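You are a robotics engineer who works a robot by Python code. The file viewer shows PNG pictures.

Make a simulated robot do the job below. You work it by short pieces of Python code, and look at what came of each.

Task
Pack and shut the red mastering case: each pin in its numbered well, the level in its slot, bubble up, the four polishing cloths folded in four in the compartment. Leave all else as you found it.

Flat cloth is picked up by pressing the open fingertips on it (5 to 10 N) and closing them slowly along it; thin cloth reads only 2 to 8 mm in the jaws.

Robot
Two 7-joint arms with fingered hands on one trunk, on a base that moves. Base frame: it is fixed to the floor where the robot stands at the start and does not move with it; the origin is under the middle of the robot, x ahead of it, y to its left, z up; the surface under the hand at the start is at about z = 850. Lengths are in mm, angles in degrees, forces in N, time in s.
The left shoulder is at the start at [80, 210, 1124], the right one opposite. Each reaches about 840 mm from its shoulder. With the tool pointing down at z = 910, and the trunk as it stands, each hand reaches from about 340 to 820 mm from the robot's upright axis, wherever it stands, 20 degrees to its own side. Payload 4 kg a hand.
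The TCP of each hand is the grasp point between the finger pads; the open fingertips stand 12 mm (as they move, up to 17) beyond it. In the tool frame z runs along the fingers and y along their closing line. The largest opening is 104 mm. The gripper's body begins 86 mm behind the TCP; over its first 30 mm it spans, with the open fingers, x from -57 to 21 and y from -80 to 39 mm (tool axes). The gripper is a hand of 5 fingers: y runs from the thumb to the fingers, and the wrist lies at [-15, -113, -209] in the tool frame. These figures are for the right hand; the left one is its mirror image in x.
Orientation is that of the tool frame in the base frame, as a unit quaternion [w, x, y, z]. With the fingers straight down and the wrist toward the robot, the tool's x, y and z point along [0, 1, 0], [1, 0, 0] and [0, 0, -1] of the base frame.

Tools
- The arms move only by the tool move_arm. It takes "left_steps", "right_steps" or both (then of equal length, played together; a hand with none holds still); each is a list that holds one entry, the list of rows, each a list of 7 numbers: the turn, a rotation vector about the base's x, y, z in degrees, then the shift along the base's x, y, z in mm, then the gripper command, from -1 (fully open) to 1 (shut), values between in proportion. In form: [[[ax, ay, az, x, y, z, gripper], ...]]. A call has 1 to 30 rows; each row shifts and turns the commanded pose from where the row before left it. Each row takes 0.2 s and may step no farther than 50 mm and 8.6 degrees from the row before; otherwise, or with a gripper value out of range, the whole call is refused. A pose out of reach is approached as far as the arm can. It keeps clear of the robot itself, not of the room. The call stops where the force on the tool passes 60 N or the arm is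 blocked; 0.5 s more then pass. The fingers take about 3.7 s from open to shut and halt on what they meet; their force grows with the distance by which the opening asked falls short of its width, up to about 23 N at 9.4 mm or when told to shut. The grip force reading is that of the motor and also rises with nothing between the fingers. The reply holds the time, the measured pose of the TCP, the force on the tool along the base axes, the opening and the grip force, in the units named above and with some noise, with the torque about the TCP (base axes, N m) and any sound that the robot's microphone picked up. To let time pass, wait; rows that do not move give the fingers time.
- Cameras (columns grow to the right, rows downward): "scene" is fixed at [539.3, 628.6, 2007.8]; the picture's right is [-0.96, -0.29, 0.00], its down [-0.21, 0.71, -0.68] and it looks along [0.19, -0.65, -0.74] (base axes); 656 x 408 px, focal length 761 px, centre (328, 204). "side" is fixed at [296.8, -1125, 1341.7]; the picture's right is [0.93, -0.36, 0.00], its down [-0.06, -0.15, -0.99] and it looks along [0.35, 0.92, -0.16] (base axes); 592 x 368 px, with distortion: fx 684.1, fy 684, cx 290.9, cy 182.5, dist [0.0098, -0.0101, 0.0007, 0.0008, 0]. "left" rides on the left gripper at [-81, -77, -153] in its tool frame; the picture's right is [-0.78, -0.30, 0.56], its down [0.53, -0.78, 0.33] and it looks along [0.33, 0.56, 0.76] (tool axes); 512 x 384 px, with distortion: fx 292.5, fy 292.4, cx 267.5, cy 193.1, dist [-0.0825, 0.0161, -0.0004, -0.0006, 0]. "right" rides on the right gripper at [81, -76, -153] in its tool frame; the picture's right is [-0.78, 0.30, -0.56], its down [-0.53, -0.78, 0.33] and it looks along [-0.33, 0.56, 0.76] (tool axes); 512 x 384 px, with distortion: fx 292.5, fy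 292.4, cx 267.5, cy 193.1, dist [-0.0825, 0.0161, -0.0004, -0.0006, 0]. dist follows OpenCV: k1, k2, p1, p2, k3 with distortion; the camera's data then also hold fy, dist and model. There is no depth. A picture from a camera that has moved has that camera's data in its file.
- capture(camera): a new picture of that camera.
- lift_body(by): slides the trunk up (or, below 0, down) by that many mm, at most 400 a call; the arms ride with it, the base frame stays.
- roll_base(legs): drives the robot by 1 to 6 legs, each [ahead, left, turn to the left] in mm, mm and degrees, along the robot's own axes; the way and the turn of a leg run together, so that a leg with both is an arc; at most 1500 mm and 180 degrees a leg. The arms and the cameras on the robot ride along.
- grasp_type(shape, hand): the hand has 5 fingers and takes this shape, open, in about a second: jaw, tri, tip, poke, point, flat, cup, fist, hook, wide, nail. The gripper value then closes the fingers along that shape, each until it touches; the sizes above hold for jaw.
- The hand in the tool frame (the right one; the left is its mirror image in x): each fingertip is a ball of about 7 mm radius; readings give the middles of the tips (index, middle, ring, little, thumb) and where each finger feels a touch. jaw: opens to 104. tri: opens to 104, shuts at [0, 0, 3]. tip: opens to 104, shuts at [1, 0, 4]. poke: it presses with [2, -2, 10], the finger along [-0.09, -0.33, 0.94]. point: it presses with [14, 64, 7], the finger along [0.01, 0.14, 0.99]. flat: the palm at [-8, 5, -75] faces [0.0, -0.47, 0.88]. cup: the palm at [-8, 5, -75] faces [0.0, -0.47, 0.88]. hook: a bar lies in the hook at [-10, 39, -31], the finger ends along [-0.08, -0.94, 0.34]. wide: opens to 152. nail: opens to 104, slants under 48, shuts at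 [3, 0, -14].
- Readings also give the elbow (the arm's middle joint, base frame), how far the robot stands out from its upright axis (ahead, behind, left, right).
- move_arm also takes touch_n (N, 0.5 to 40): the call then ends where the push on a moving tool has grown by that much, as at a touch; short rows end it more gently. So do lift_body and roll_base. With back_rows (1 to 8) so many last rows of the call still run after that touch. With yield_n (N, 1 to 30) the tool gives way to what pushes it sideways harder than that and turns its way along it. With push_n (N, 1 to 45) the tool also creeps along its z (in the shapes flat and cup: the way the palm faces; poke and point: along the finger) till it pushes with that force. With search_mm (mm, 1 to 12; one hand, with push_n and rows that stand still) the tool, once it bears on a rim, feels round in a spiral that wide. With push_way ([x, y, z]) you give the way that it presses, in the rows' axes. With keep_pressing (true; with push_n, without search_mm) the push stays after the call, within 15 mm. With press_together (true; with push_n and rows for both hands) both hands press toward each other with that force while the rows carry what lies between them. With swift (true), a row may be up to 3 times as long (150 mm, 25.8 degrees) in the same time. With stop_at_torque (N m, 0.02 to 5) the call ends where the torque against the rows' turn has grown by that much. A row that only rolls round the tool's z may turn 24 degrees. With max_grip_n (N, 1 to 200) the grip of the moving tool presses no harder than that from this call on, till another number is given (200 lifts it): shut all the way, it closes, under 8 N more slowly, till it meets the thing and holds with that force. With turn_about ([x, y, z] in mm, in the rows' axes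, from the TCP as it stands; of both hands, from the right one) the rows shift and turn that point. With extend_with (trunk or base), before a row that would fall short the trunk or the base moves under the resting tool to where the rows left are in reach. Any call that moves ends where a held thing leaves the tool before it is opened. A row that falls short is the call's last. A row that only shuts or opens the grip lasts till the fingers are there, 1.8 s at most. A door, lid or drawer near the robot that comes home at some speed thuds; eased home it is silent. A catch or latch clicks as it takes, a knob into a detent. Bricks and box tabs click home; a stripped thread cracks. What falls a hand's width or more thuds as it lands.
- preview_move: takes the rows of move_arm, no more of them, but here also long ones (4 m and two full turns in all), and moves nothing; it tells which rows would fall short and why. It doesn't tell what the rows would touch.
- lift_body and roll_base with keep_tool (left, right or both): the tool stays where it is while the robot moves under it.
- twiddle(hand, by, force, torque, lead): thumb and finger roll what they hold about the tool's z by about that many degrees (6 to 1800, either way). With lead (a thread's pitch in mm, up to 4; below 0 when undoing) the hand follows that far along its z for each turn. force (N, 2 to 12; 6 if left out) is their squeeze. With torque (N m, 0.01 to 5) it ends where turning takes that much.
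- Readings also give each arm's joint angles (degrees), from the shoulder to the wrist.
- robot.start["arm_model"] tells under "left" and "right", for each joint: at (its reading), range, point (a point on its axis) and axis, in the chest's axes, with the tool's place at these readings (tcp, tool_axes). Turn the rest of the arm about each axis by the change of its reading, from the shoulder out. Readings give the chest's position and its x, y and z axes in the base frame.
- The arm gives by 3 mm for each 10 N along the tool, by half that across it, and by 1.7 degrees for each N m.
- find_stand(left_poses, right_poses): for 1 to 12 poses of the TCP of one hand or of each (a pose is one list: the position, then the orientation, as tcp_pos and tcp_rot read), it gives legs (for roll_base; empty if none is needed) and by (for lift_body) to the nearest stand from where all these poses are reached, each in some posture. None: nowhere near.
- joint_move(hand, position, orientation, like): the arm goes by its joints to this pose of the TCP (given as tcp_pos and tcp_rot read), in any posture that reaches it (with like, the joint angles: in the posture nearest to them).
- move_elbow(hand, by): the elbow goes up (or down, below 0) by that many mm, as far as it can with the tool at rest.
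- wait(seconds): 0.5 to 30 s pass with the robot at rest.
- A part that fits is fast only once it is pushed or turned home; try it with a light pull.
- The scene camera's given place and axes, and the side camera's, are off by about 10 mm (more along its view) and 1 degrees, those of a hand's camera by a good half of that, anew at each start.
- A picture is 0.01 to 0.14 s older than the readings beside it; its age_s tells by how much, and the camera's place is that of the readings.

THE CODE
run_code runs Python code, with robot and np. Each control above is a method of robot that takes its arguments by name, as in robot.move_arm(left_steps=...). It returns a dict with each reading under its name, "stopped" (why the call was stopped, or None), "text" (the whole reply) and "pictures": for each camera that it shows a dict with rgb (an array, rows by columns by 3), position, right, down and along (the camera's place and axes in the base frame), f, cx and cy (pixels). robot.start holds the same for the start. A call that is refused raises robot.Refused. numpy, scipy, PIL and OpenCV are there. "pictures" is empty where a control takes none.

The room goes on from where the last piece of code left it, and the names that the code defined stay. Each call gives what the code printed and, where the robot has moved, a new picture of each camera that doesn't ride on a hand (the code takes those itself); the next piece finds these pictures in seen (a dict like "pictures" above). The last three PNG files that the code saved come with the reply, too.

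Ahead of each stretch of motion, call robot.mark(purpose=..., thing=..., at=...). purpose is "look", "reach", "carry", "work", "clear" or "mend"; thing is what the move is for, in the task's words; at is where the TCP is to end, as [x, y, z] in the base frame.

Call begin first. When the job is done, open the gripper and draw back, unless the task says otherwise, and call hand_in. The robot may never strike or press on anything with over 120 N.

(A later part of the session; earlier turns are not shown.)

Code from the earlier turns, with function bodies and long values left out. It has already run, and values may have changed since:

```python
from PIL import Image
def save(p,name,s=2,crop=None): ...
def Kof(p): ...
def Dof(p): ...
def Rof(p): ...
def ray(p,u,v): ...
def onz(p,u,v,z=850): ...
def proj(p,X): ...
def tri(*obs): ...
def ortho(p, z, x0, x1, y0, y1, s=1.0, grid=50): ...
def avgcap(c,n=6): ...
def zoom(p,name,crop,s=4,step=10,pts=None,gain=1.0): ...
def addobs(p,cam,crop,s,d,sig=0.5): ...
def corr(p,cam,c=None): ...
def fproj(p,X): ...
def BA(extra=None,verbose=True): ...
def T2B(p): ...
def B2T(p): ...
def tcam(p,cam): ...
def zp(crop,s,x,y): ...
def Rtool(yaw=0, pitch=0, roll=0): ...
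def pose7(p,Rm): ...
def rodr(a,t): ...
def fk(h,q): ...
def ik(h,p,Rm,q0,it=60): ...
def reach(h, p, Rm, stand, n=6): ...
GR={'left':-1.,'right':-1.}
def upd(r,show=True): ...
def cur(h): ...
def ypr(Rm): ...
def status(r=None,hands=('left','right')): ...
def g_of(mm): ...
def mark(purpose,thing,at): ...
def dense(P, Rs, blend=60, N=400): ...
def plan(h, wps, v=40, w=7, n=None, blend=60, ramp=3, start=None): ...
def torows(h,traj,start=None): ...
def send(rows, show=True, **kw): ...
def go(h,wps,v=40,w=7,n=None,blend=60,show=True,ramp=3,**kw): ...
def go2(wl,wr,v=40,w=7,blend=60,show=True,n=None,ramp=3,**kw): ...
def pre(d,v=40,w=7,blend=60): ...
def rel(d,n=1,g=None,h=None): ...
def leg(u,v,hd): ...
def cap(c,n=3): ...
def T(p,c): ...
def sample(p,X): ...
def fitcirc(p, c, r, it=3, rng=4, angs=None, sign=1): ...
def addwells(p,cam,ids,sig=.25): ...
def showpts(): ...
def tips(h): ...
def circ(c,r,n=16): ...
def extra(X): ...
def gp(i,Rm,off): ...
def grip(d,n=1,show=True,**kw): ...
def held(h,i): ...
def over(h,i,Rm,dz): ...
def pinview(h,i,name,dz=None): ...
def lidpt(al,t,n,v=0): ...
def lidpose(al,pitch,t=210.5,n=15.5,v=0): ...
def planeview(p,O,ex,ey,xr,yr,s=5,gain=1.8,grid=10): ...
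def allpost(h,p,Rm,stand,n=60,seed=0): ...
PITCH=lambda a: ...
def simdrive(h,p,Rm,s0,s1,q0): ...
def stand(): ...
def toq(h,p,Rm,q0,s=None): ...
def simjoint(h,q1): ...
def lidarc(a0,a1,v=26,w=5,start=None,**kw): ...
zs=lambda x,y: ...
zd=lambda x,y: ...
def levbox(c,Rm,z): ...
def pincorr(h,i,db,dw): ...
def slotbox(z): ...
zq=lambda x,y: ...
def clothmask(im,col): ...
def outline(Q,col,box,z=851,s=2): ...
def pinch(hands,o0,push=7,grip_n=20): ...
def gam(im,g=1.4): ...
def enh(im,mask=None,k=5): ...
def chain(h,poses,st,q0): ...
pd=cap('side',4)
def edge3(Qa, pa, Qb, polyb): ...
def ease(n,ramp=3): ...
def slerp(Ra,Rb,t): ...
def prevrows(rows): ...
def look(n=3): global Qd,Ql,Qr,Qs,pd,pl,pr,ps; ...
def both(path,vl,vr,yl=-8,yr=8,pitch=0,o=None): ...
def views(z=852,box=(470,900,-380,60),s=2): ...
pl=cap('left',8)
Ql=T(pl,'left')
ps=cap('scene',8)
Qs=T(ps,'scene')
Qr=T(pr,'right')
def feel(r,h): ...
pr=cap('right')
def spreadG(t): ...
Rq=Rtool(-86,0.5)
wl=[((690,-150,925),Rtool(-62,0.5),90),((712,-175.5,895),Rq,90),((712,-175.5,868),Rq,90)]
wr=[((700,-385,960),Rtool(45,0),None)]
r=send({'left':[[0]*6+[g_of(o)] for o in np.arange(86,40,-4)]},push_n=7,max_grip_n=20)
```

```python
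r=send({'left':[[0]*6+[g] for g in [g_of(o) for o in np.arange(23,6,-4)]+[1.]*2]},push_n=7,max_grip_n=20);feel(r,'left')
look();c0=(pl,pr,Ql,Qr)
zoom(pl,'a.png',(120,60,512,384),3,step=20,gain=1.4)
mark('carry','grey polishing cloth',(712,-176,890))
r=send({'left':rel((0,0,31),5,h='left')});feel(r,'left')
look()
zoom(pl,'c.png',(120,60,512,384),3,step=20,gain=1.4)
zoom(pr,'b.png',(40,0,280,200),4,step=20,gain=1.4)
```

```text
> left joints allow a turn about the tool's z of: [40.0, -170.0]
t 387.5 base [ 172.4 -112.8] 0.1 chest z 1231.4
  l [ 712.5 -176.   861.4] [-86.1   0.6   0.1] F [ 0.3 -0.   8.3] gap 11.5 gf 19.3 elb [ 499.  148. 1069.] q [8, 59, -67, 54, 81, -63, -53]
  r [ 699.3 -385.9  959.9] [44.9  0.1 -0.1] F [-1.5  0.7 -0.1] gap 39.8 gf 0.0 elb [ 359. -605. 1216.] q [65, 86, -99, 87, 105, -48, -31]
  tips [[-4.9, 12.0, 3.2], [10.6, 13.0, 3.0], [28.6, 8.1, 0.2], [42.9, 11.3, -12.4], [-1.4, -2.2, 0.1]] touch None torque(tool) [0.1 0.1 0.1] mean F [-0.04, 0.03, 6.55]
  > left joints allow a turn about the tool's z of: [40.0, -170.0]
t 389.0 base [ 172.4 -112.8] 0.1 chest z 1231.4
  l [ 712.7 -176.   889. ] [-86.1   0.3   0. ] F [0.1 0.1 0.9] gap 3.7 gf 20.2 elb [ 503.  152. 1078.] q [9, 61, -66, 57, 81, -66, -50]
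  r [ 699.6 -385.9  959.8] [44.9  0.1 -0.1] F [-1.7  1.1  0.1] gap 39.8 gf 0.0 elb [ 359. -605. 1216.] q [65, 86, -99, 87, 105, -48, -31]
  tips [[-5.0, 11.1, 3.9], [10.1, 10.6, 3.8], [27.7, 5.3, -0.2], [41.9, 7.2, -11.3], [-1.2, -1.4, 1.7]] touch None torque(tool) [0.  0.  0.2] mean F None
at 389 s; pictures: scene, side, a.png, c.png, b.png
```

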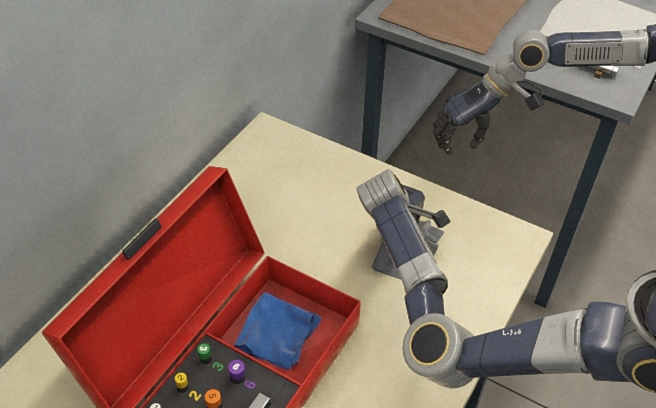

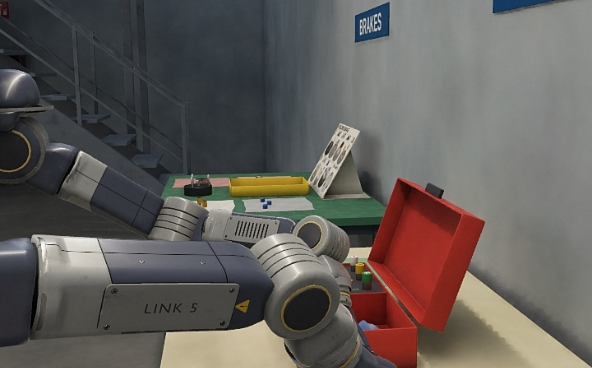

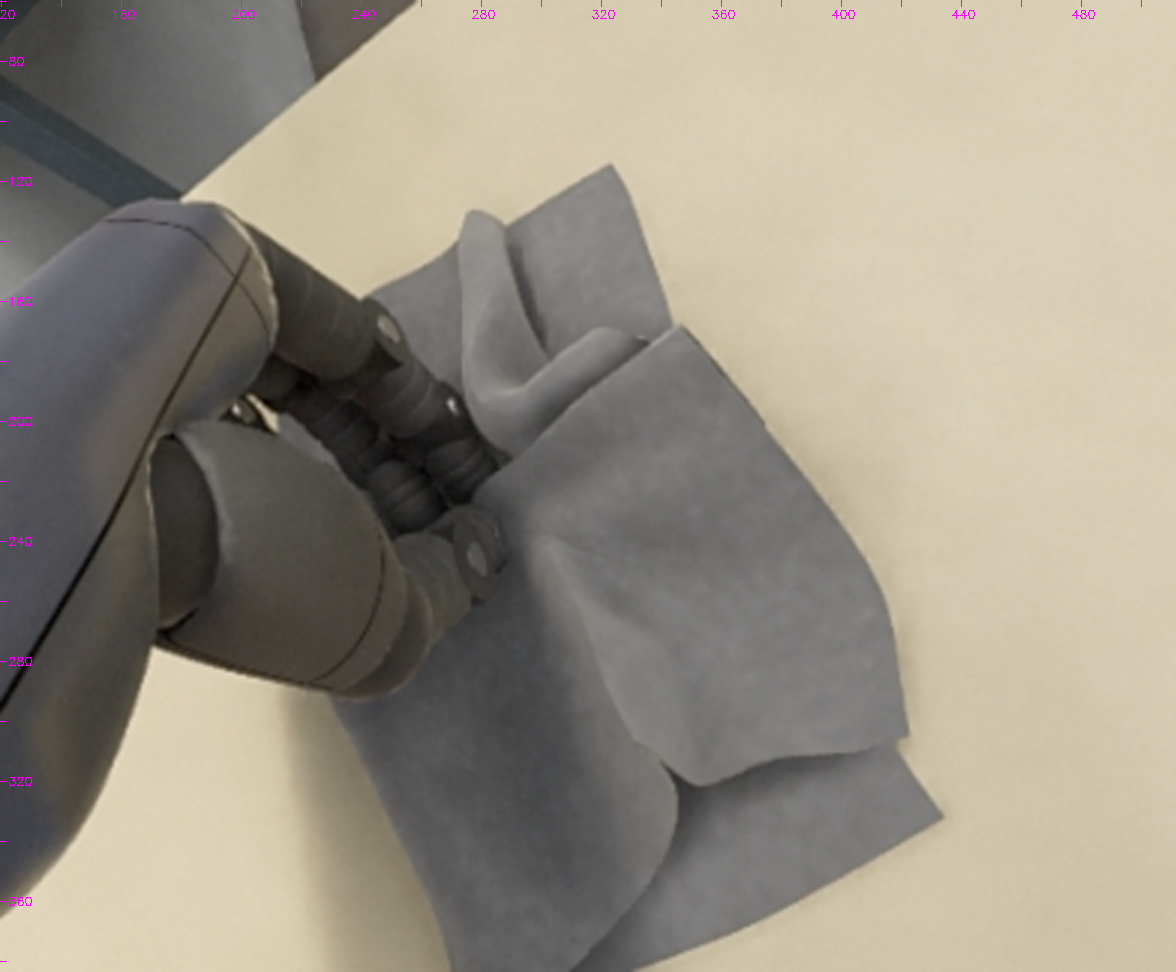

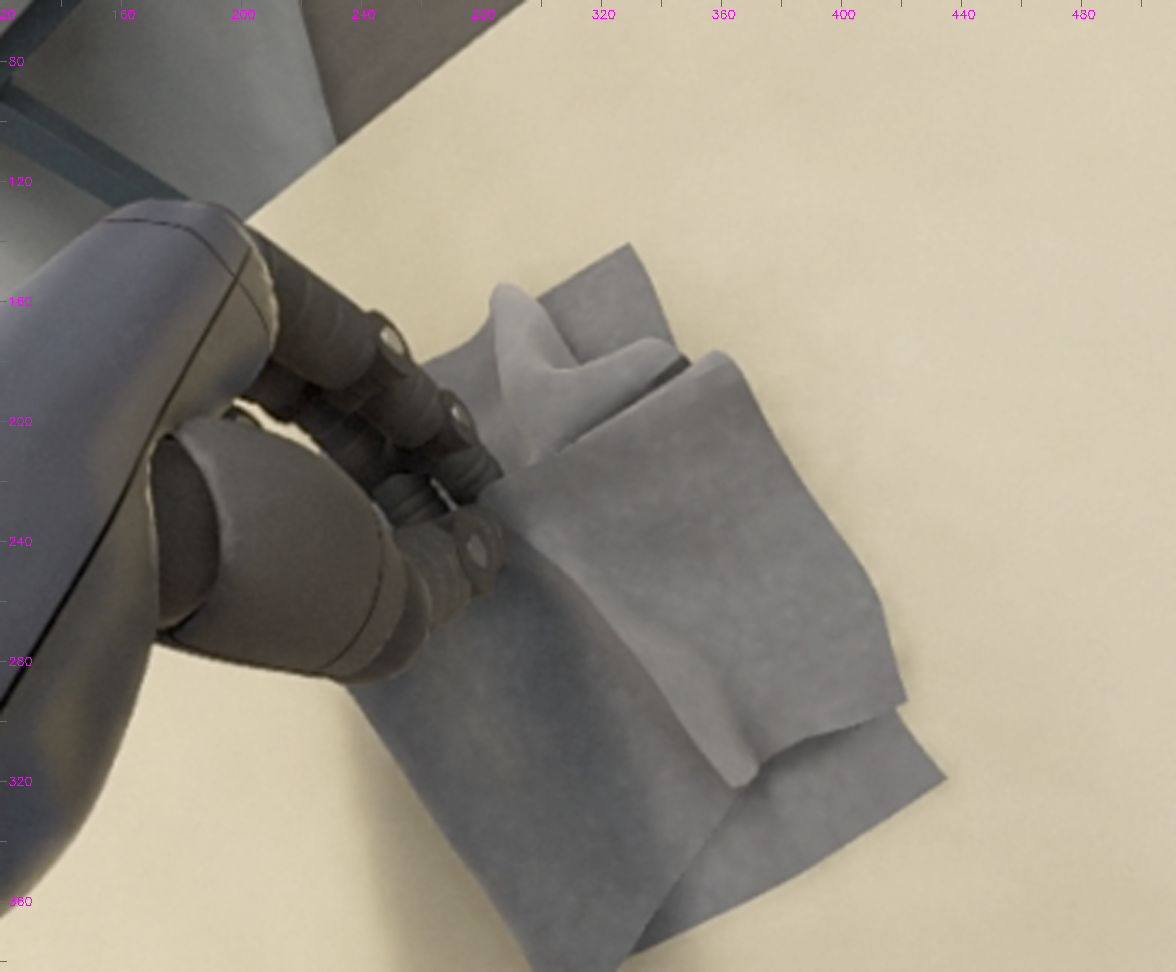

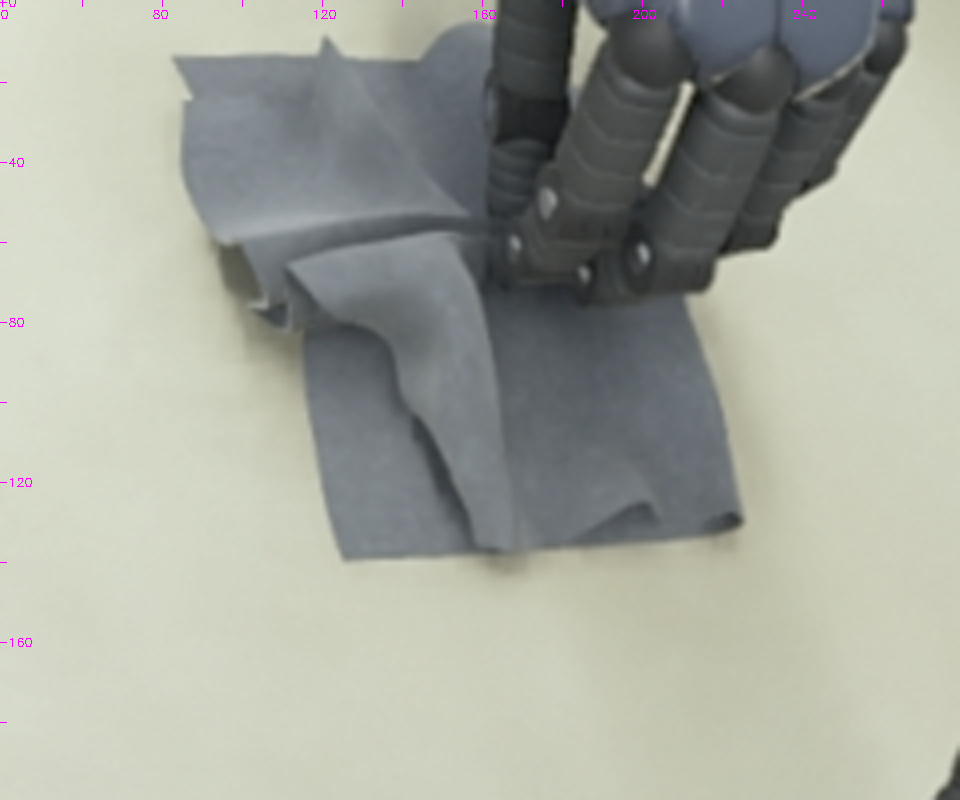

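```python
pl0,pr0,Ql0,Qr0=c0
print('before',onz(Ql0,434,332,851),onz(Ql0,323,114,851),' after',onz(Ql,435,319,851),onz(Ql,329,141,851))
look(8)
zoom(pr,'b.png',(75,35,175,115),11,step=10,gain=1.5)
zoom(pr0,'a.png',(75,35,175,115),11,step=10,gain=1.5)
Image.fromarray(gam(ortho(Qs,854,600,820,-320,-40,3.5))).save('c.png')
```

```text
before [649.3 -97.8 851. ] [ 650.  -252.3  851. ]  after [ 649.2 -103.5  851. ] [ 659.1 -248.9  851. ]
at 389 s; pictures: b.png, a.png, c.png
```

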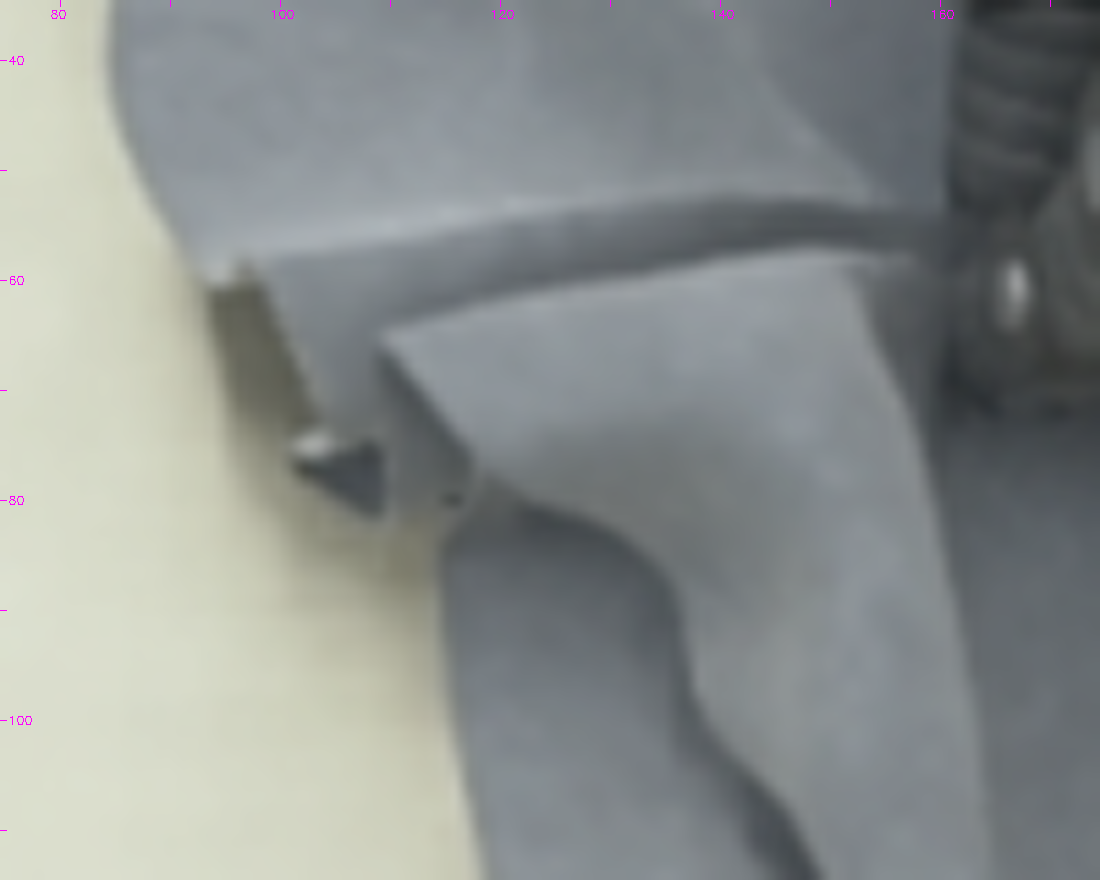

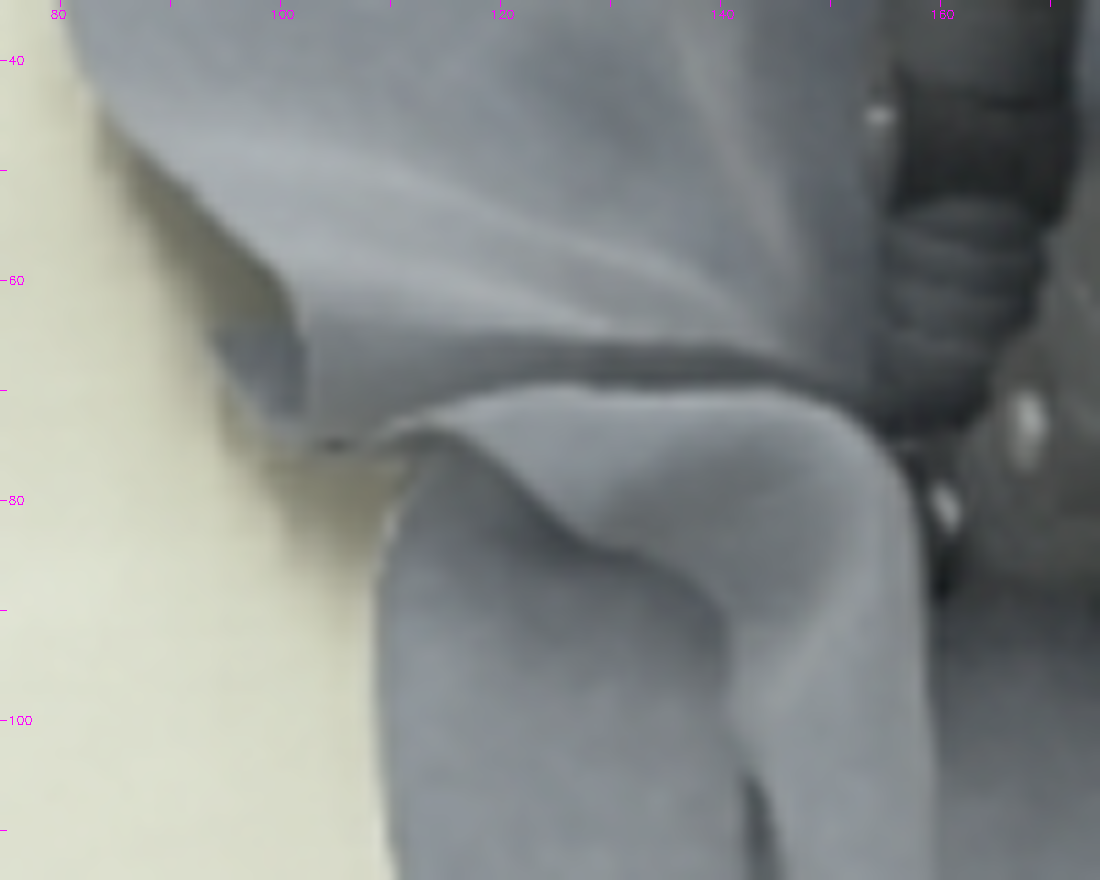

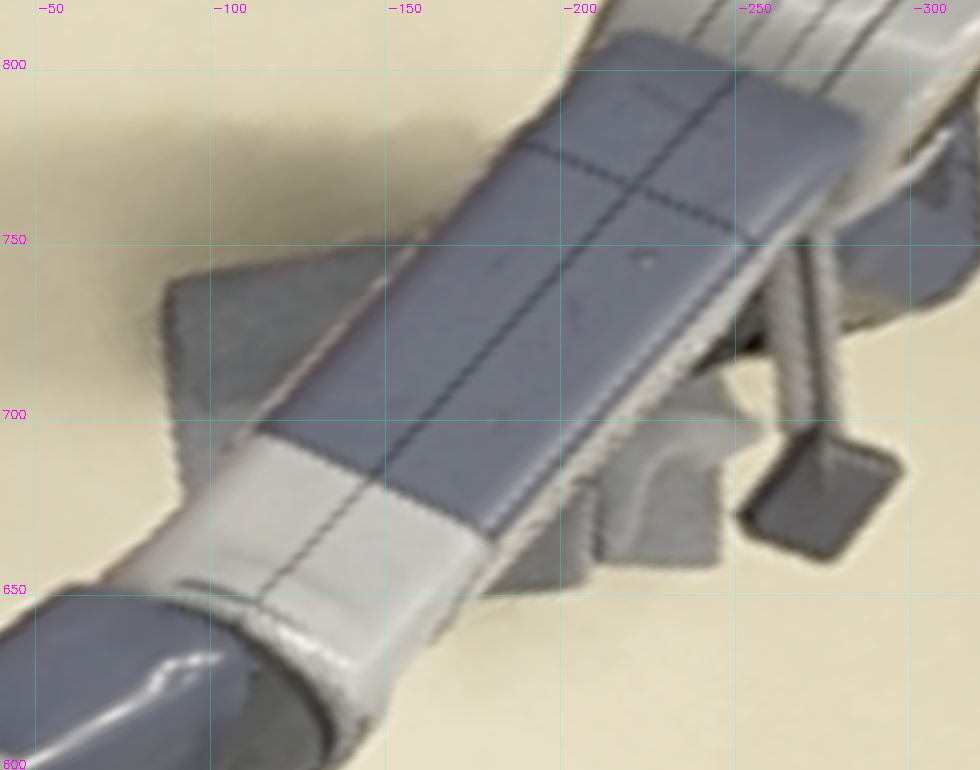

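```python
mark('carry','grey polishing cloth',(712,-176,925))
r=send({'left':rel((0,0,32),4,h='left')});feel(r,'left')
look()
zoom(pl,'c.png',(120,60,512,384),3,step=20,gain=1.4)
zoom(pr,'b.png',(40,0,280,200),4,step=20,gain=1.4)
```

```text
> left joints allow a turn about the tool's z of: [50.0, -180.0]
t 390.7 base [ 172.4 -112.8] 0.1 chest z 1231.4
  l [ 712.2 -176.2  921. ] [-86.1   0.3   0. ] F [0.1 2.2 1.1] gap 2.8 gf 19.9 elb [ 510.  154. 1089.] q [9, 63, -65, 60, 81, -69, -47]
  r [ 699.6 -385.9  959.7] [44.9  0.1 -0.1] F [-1.5  1.5  0. ] gap 39.8 gf 0.0 elb [ 359. -605. 1216.] q [65, 86, -99, 87, 105, -48, -31]
  tips [[-8.0, 11.9, 4.2], [11.5, 10.4, 3.7], [28.2, 3.8, 1.6], [41.9, 6.0, -12.4], [-1.3, -2.1, 1.4]] touch None torque(tool) [-0.2 -0.1  0.1] mean F None
at 391 s; pictures: scene, side, c.png, b.png
```

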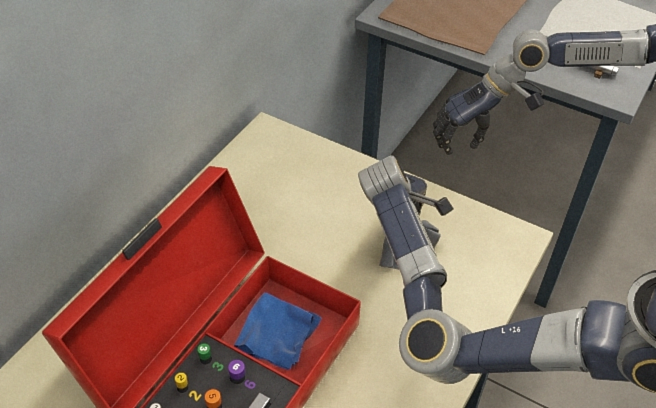

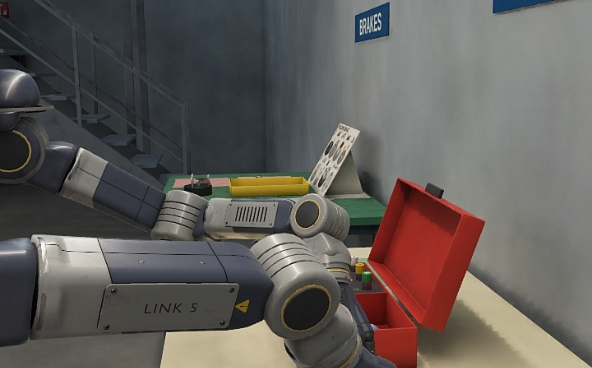

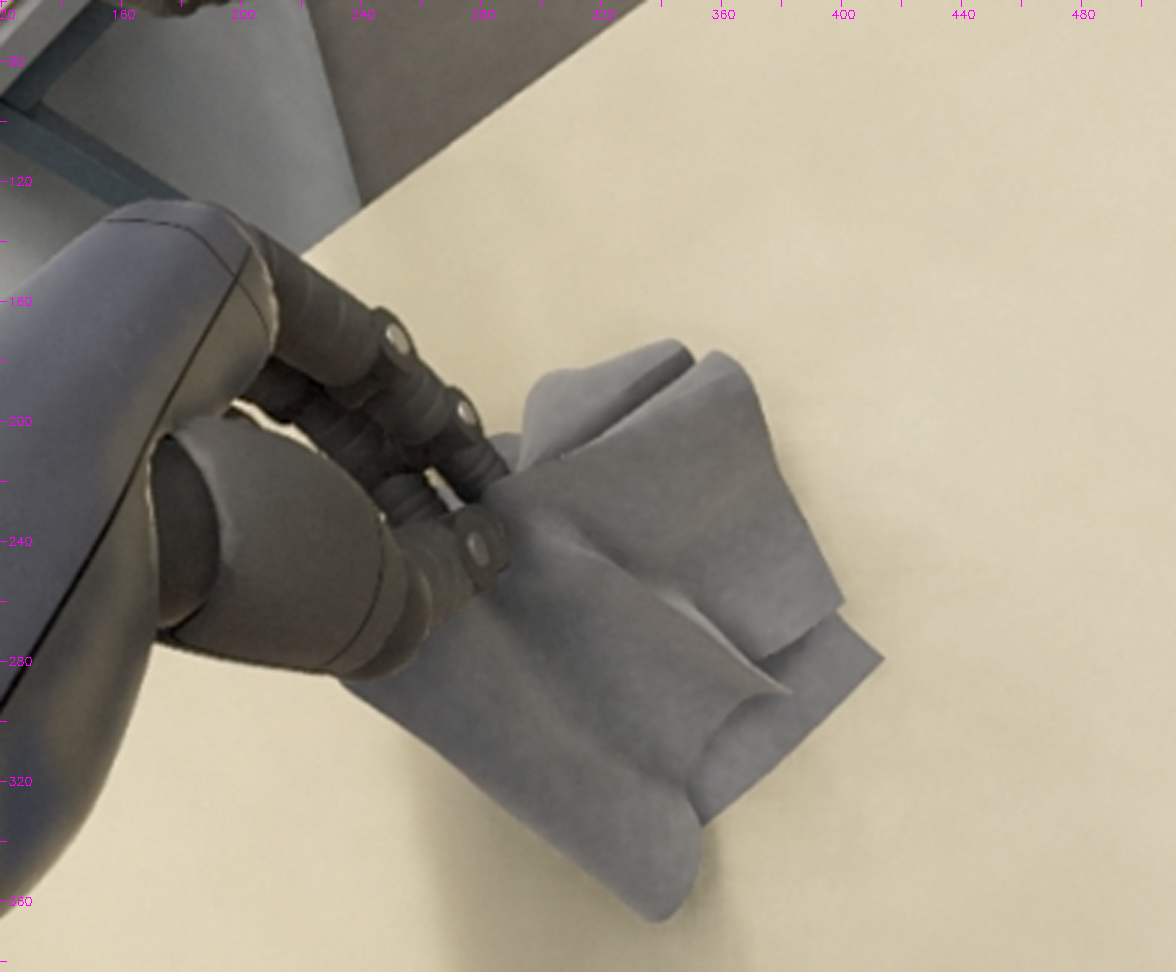

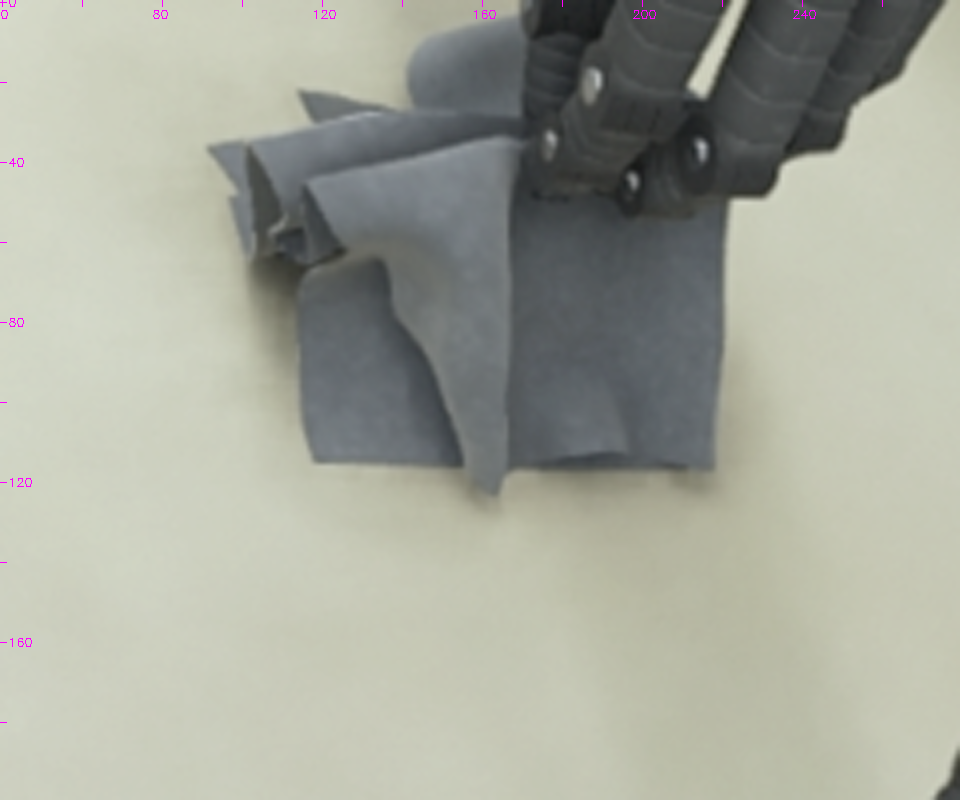

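```python
mark('carry','grey polishing cloth',(712,-176,975))
r=send({'left':rel((0,0,54),5,h='left')});feel(r,'left')
look();look()
zoom(pl,'c.png',(180,120,460,384),3.5,step=20,gain=1.4)
zoom(pr,'b.png',(60,0,260,160),5,step=20,gain=1.4)
zoom(ps,'a.png',(355,160,485,300),6,gain=1.3)
```

```text
> left joints allow a turn about the tool's z of: [50.0, -180.0]
t 392.1 base [ 172.4 -112.8] 0.1 chest z 1232.0
  l [ 712.4 -176.   975. ] [-86.1   0.3   0. ] F [ 0.2 -0.1  0.8] gap 2.8 gf 20.1 elb [ 521.  158. 1114.] q [10, 69, -63, 63, 83, -73, -43]
  r [ 699.6 -385.9  959.7] [44.9  0.1 -0.1] F [-1.7  1.4  0.2] gap 39.8 gf 0.1 elb [ 359. -605. 1216.] q [65, 86, -99, 87, 105, -48, -31]
  tips [[-8.0, 11.9, 4.2], [11.5, 10.4, 3.7], [28.2, 3.8, 1.6], [41.9, 6.0, -12.4], [-1.3, -2.1, 1.4]] touch None torque(tool) [ 0.1 -0.   0.2] mean F None
at 393 s; pictures: scene, side, c.png, b.png, a.png
```

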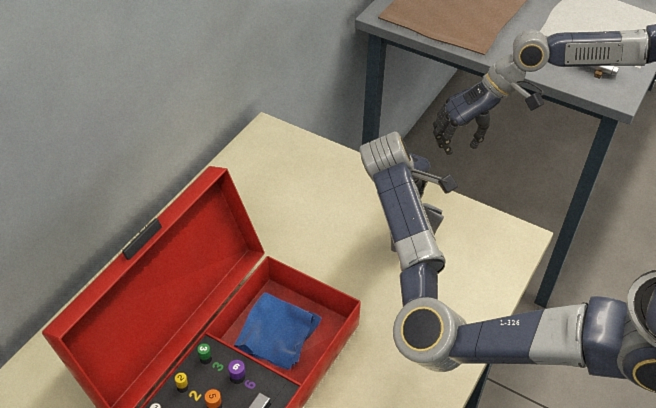

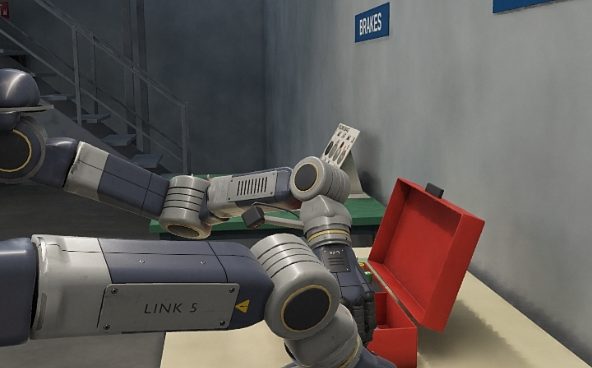

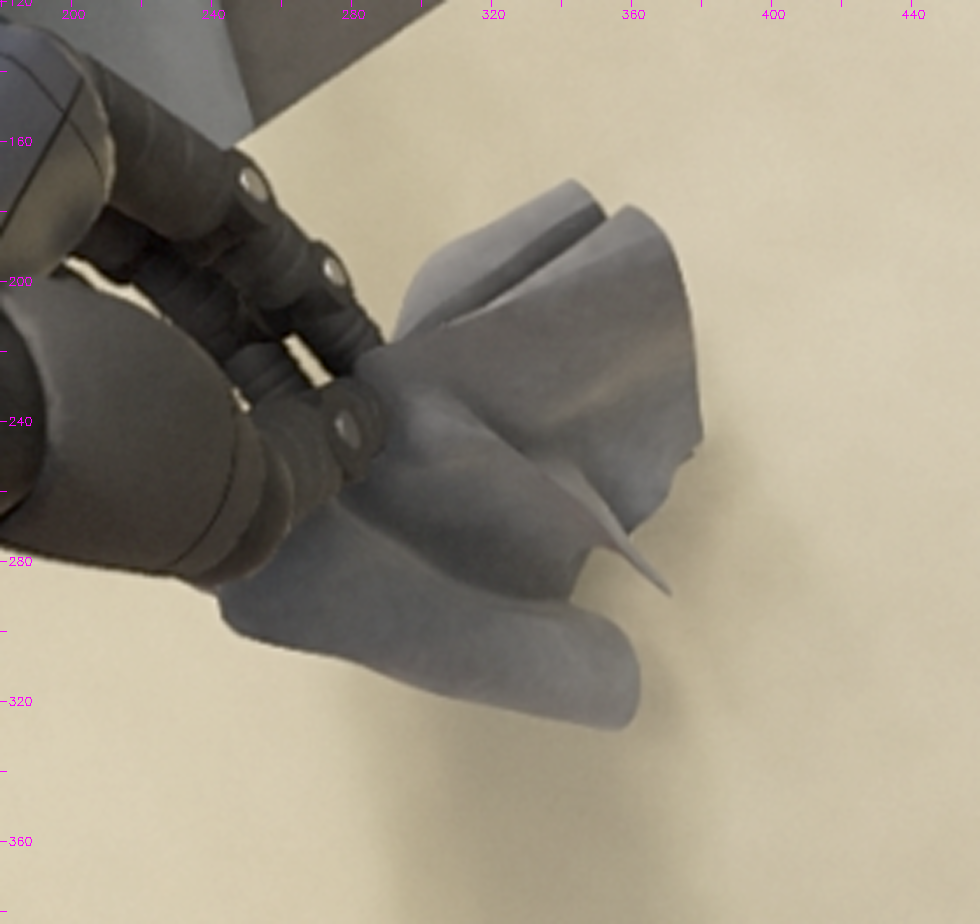

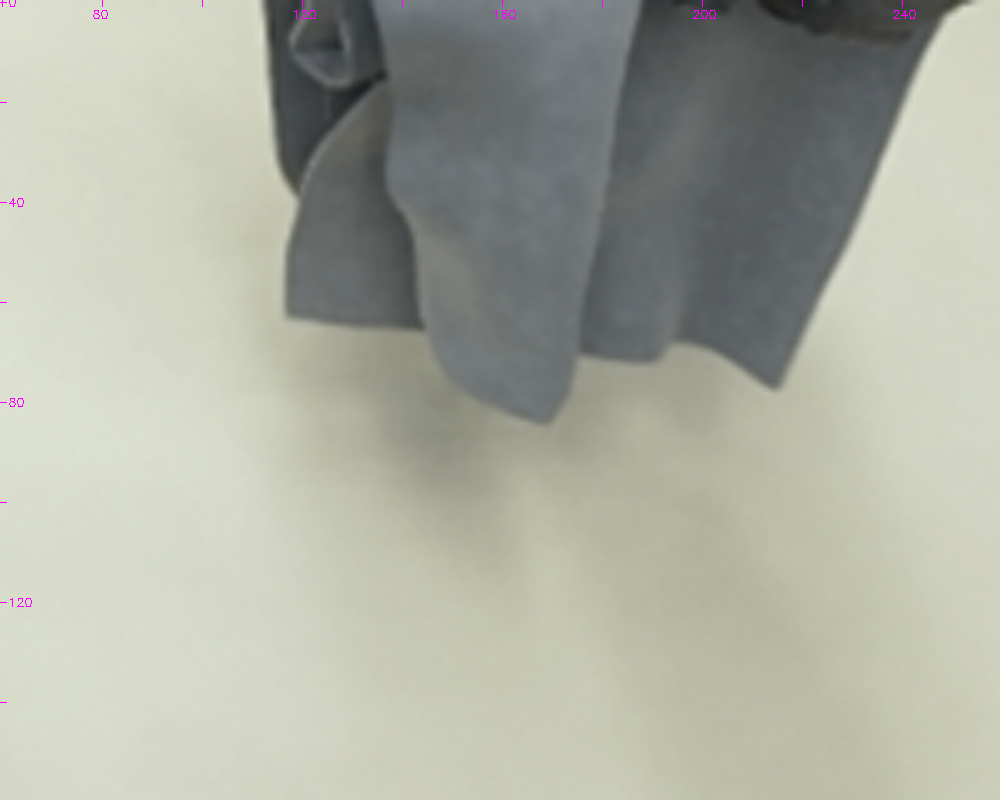

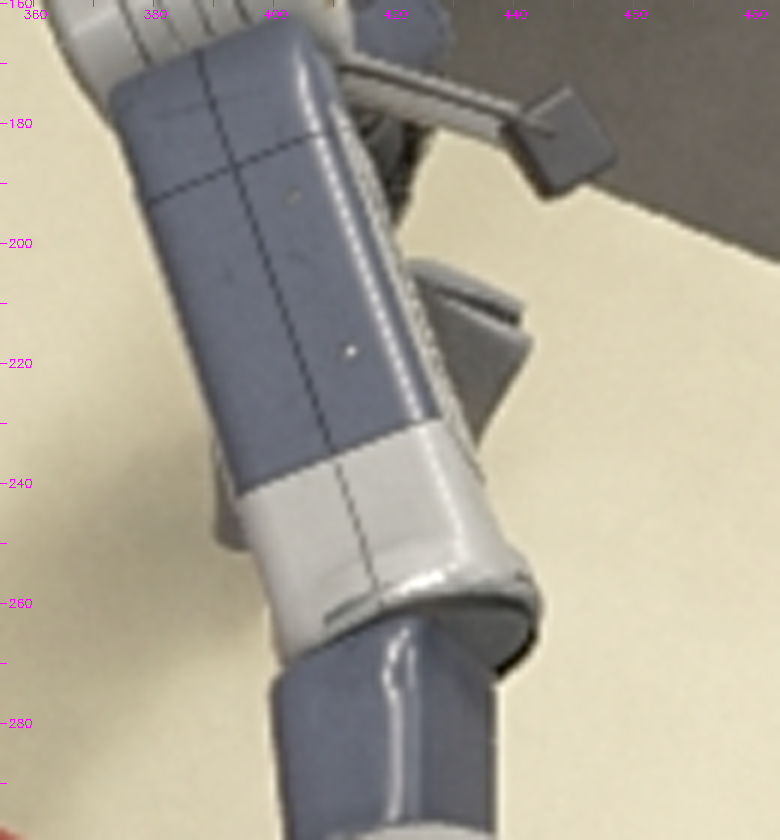

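```python
wl=[((722,-150,1030),Rtool(-75,0),None),((780,0,1050),Rtool(-35,5),None),((842,128,1040),Rtool(0,15),None),((846,134,1005),Rtool(0,15),None)]
pre({'left':wl},v=28,w=6)
mark('carry','grey polishing cloth',(846,134,1005))
go('left',wl,v=28,w=6,blend=60)
look();look()
zoom(pl,'c.png',(160,100,460,384),3.5,step=20,gain=1.4)
zoom(pd,'b.png',(290,220,430,368),6,step=10,gain=1.4)
zoom(ps,'a.png',(190,220,370,400),5,gain=1.3)
```

```text
20 rows: every row is in reach
left fingertips at the last pose, as now bent (base frame): [[863.0, -93.0, 1005.0], [866.0, -75.0, 1004.0], [864.0, -57.0, 1005.0], [866.0, -43.0, 1018.0], [851.0, -85.0, 1004.0]]
  > left joints allow a turn about the tool's z of: [100.0, -130.0]
t 397.5 base [ 172.4 -112.8] 0.1 chest z 1231.6
  l [ 846.4  135.  1004.6] [ 0.1 14.9  0.3] F [-0.2 -0.1  1.6] gap 2.8 gf 19.7 elb [ 430.  287. 1084.] q [43, 62, -65, 80, 33, -60, 29]
  r [ 699.7 -385.3  959.8] [44.9  0.1 -0.1] F [-1.7  1.3  0. ] gap 39.8 gf 0.0 elb [ 359. -605. 1216.] q [65, 86, -99, 87, 105, -48, -31]
at 398 s; pictures: scene, side, c.png, b.png, a.png
```

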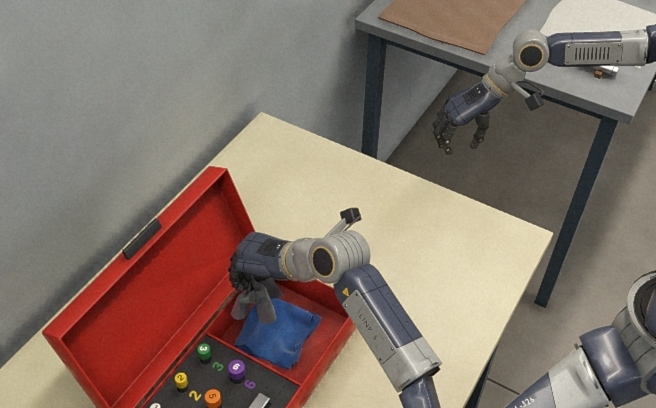

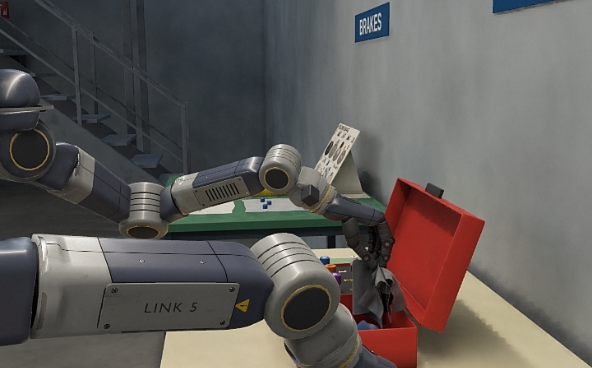

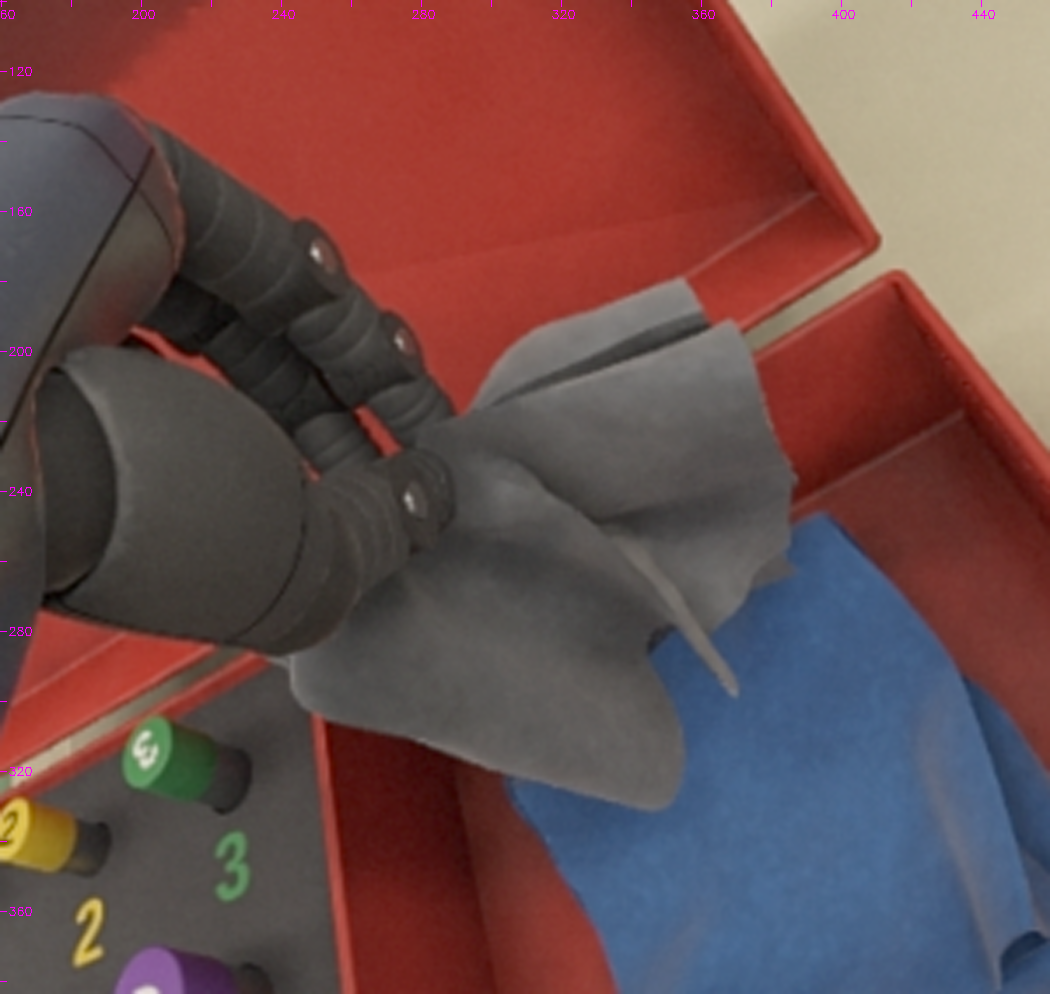

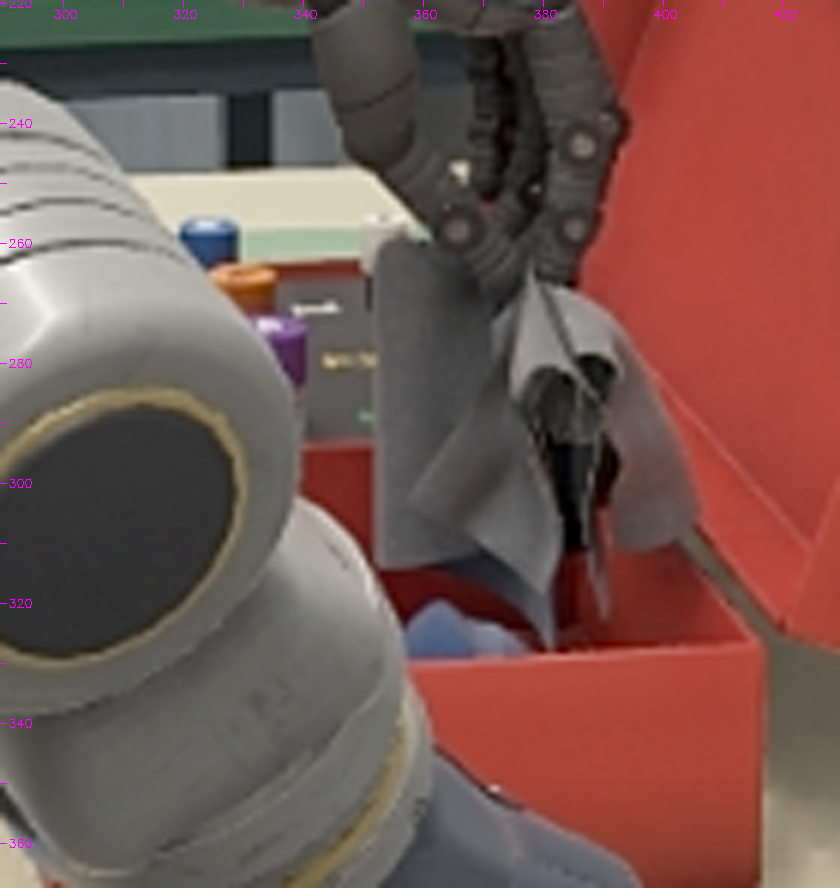

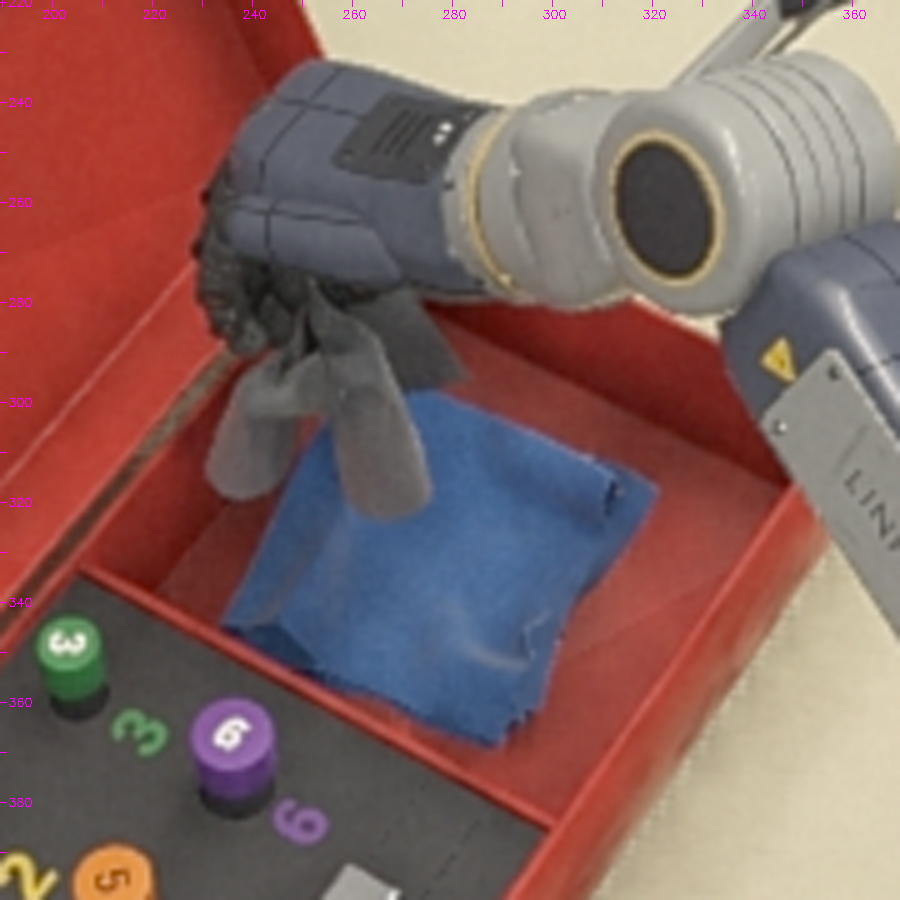

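```python
wl=[((872,134,985),Rtool(0,27),None),((872,134,953),Rtool(0,27),None),((815,134,925),Rtool(0,15),None),((762,134,891),Rtool(0,3),None)]
pre({'left':wl},v=14,w=4)
mark('carry','grey polishing cloth',(762,134,891))
go('left',wl,v=14,w=4,blend=22)
look()
zoom(pl,'c.png',(120,40,512,384),3,step=20,gain=1.4)
zoom(ps,'a.png',(200,220,400,400),5,gain=1.3)
```

```text
17 rows: every row is in reach
left fingertips at the last pose, as now bent (base frame): [[781.0, -73.0, 888.0], [783.0, -55.0, 888.0], [782.0, -37.0, 891.0], [786.0, -23.0, 904.0], [769.0, -63.0, 890.0]]
  > left joints allow a turn about the tool's z of: [120.0, -140.0]
t 401.3 base [ 172.4 -112.8] 0.1 chest z 1231.4
  l [761.3 134.1 892.3] [-0.2  3.3  0.1] F [-0.8  0.1  3.1] gap 3.0 gf 19.7 elb [ 372.  284. 1031.] q [53, 49, -74, 87, 30, -63, 27]
  r [ 699.6 -385.3  959.8] [44.9  0.1 -0.1] F [-1.7  1.1  0. ] gap 39.8 gf 0.1 elb [ 359. -605. 1216.] q [65, 86, -99, 87, 105, -48, -31]
at 401 s; pictures: scene, side, c.png, a.png
```

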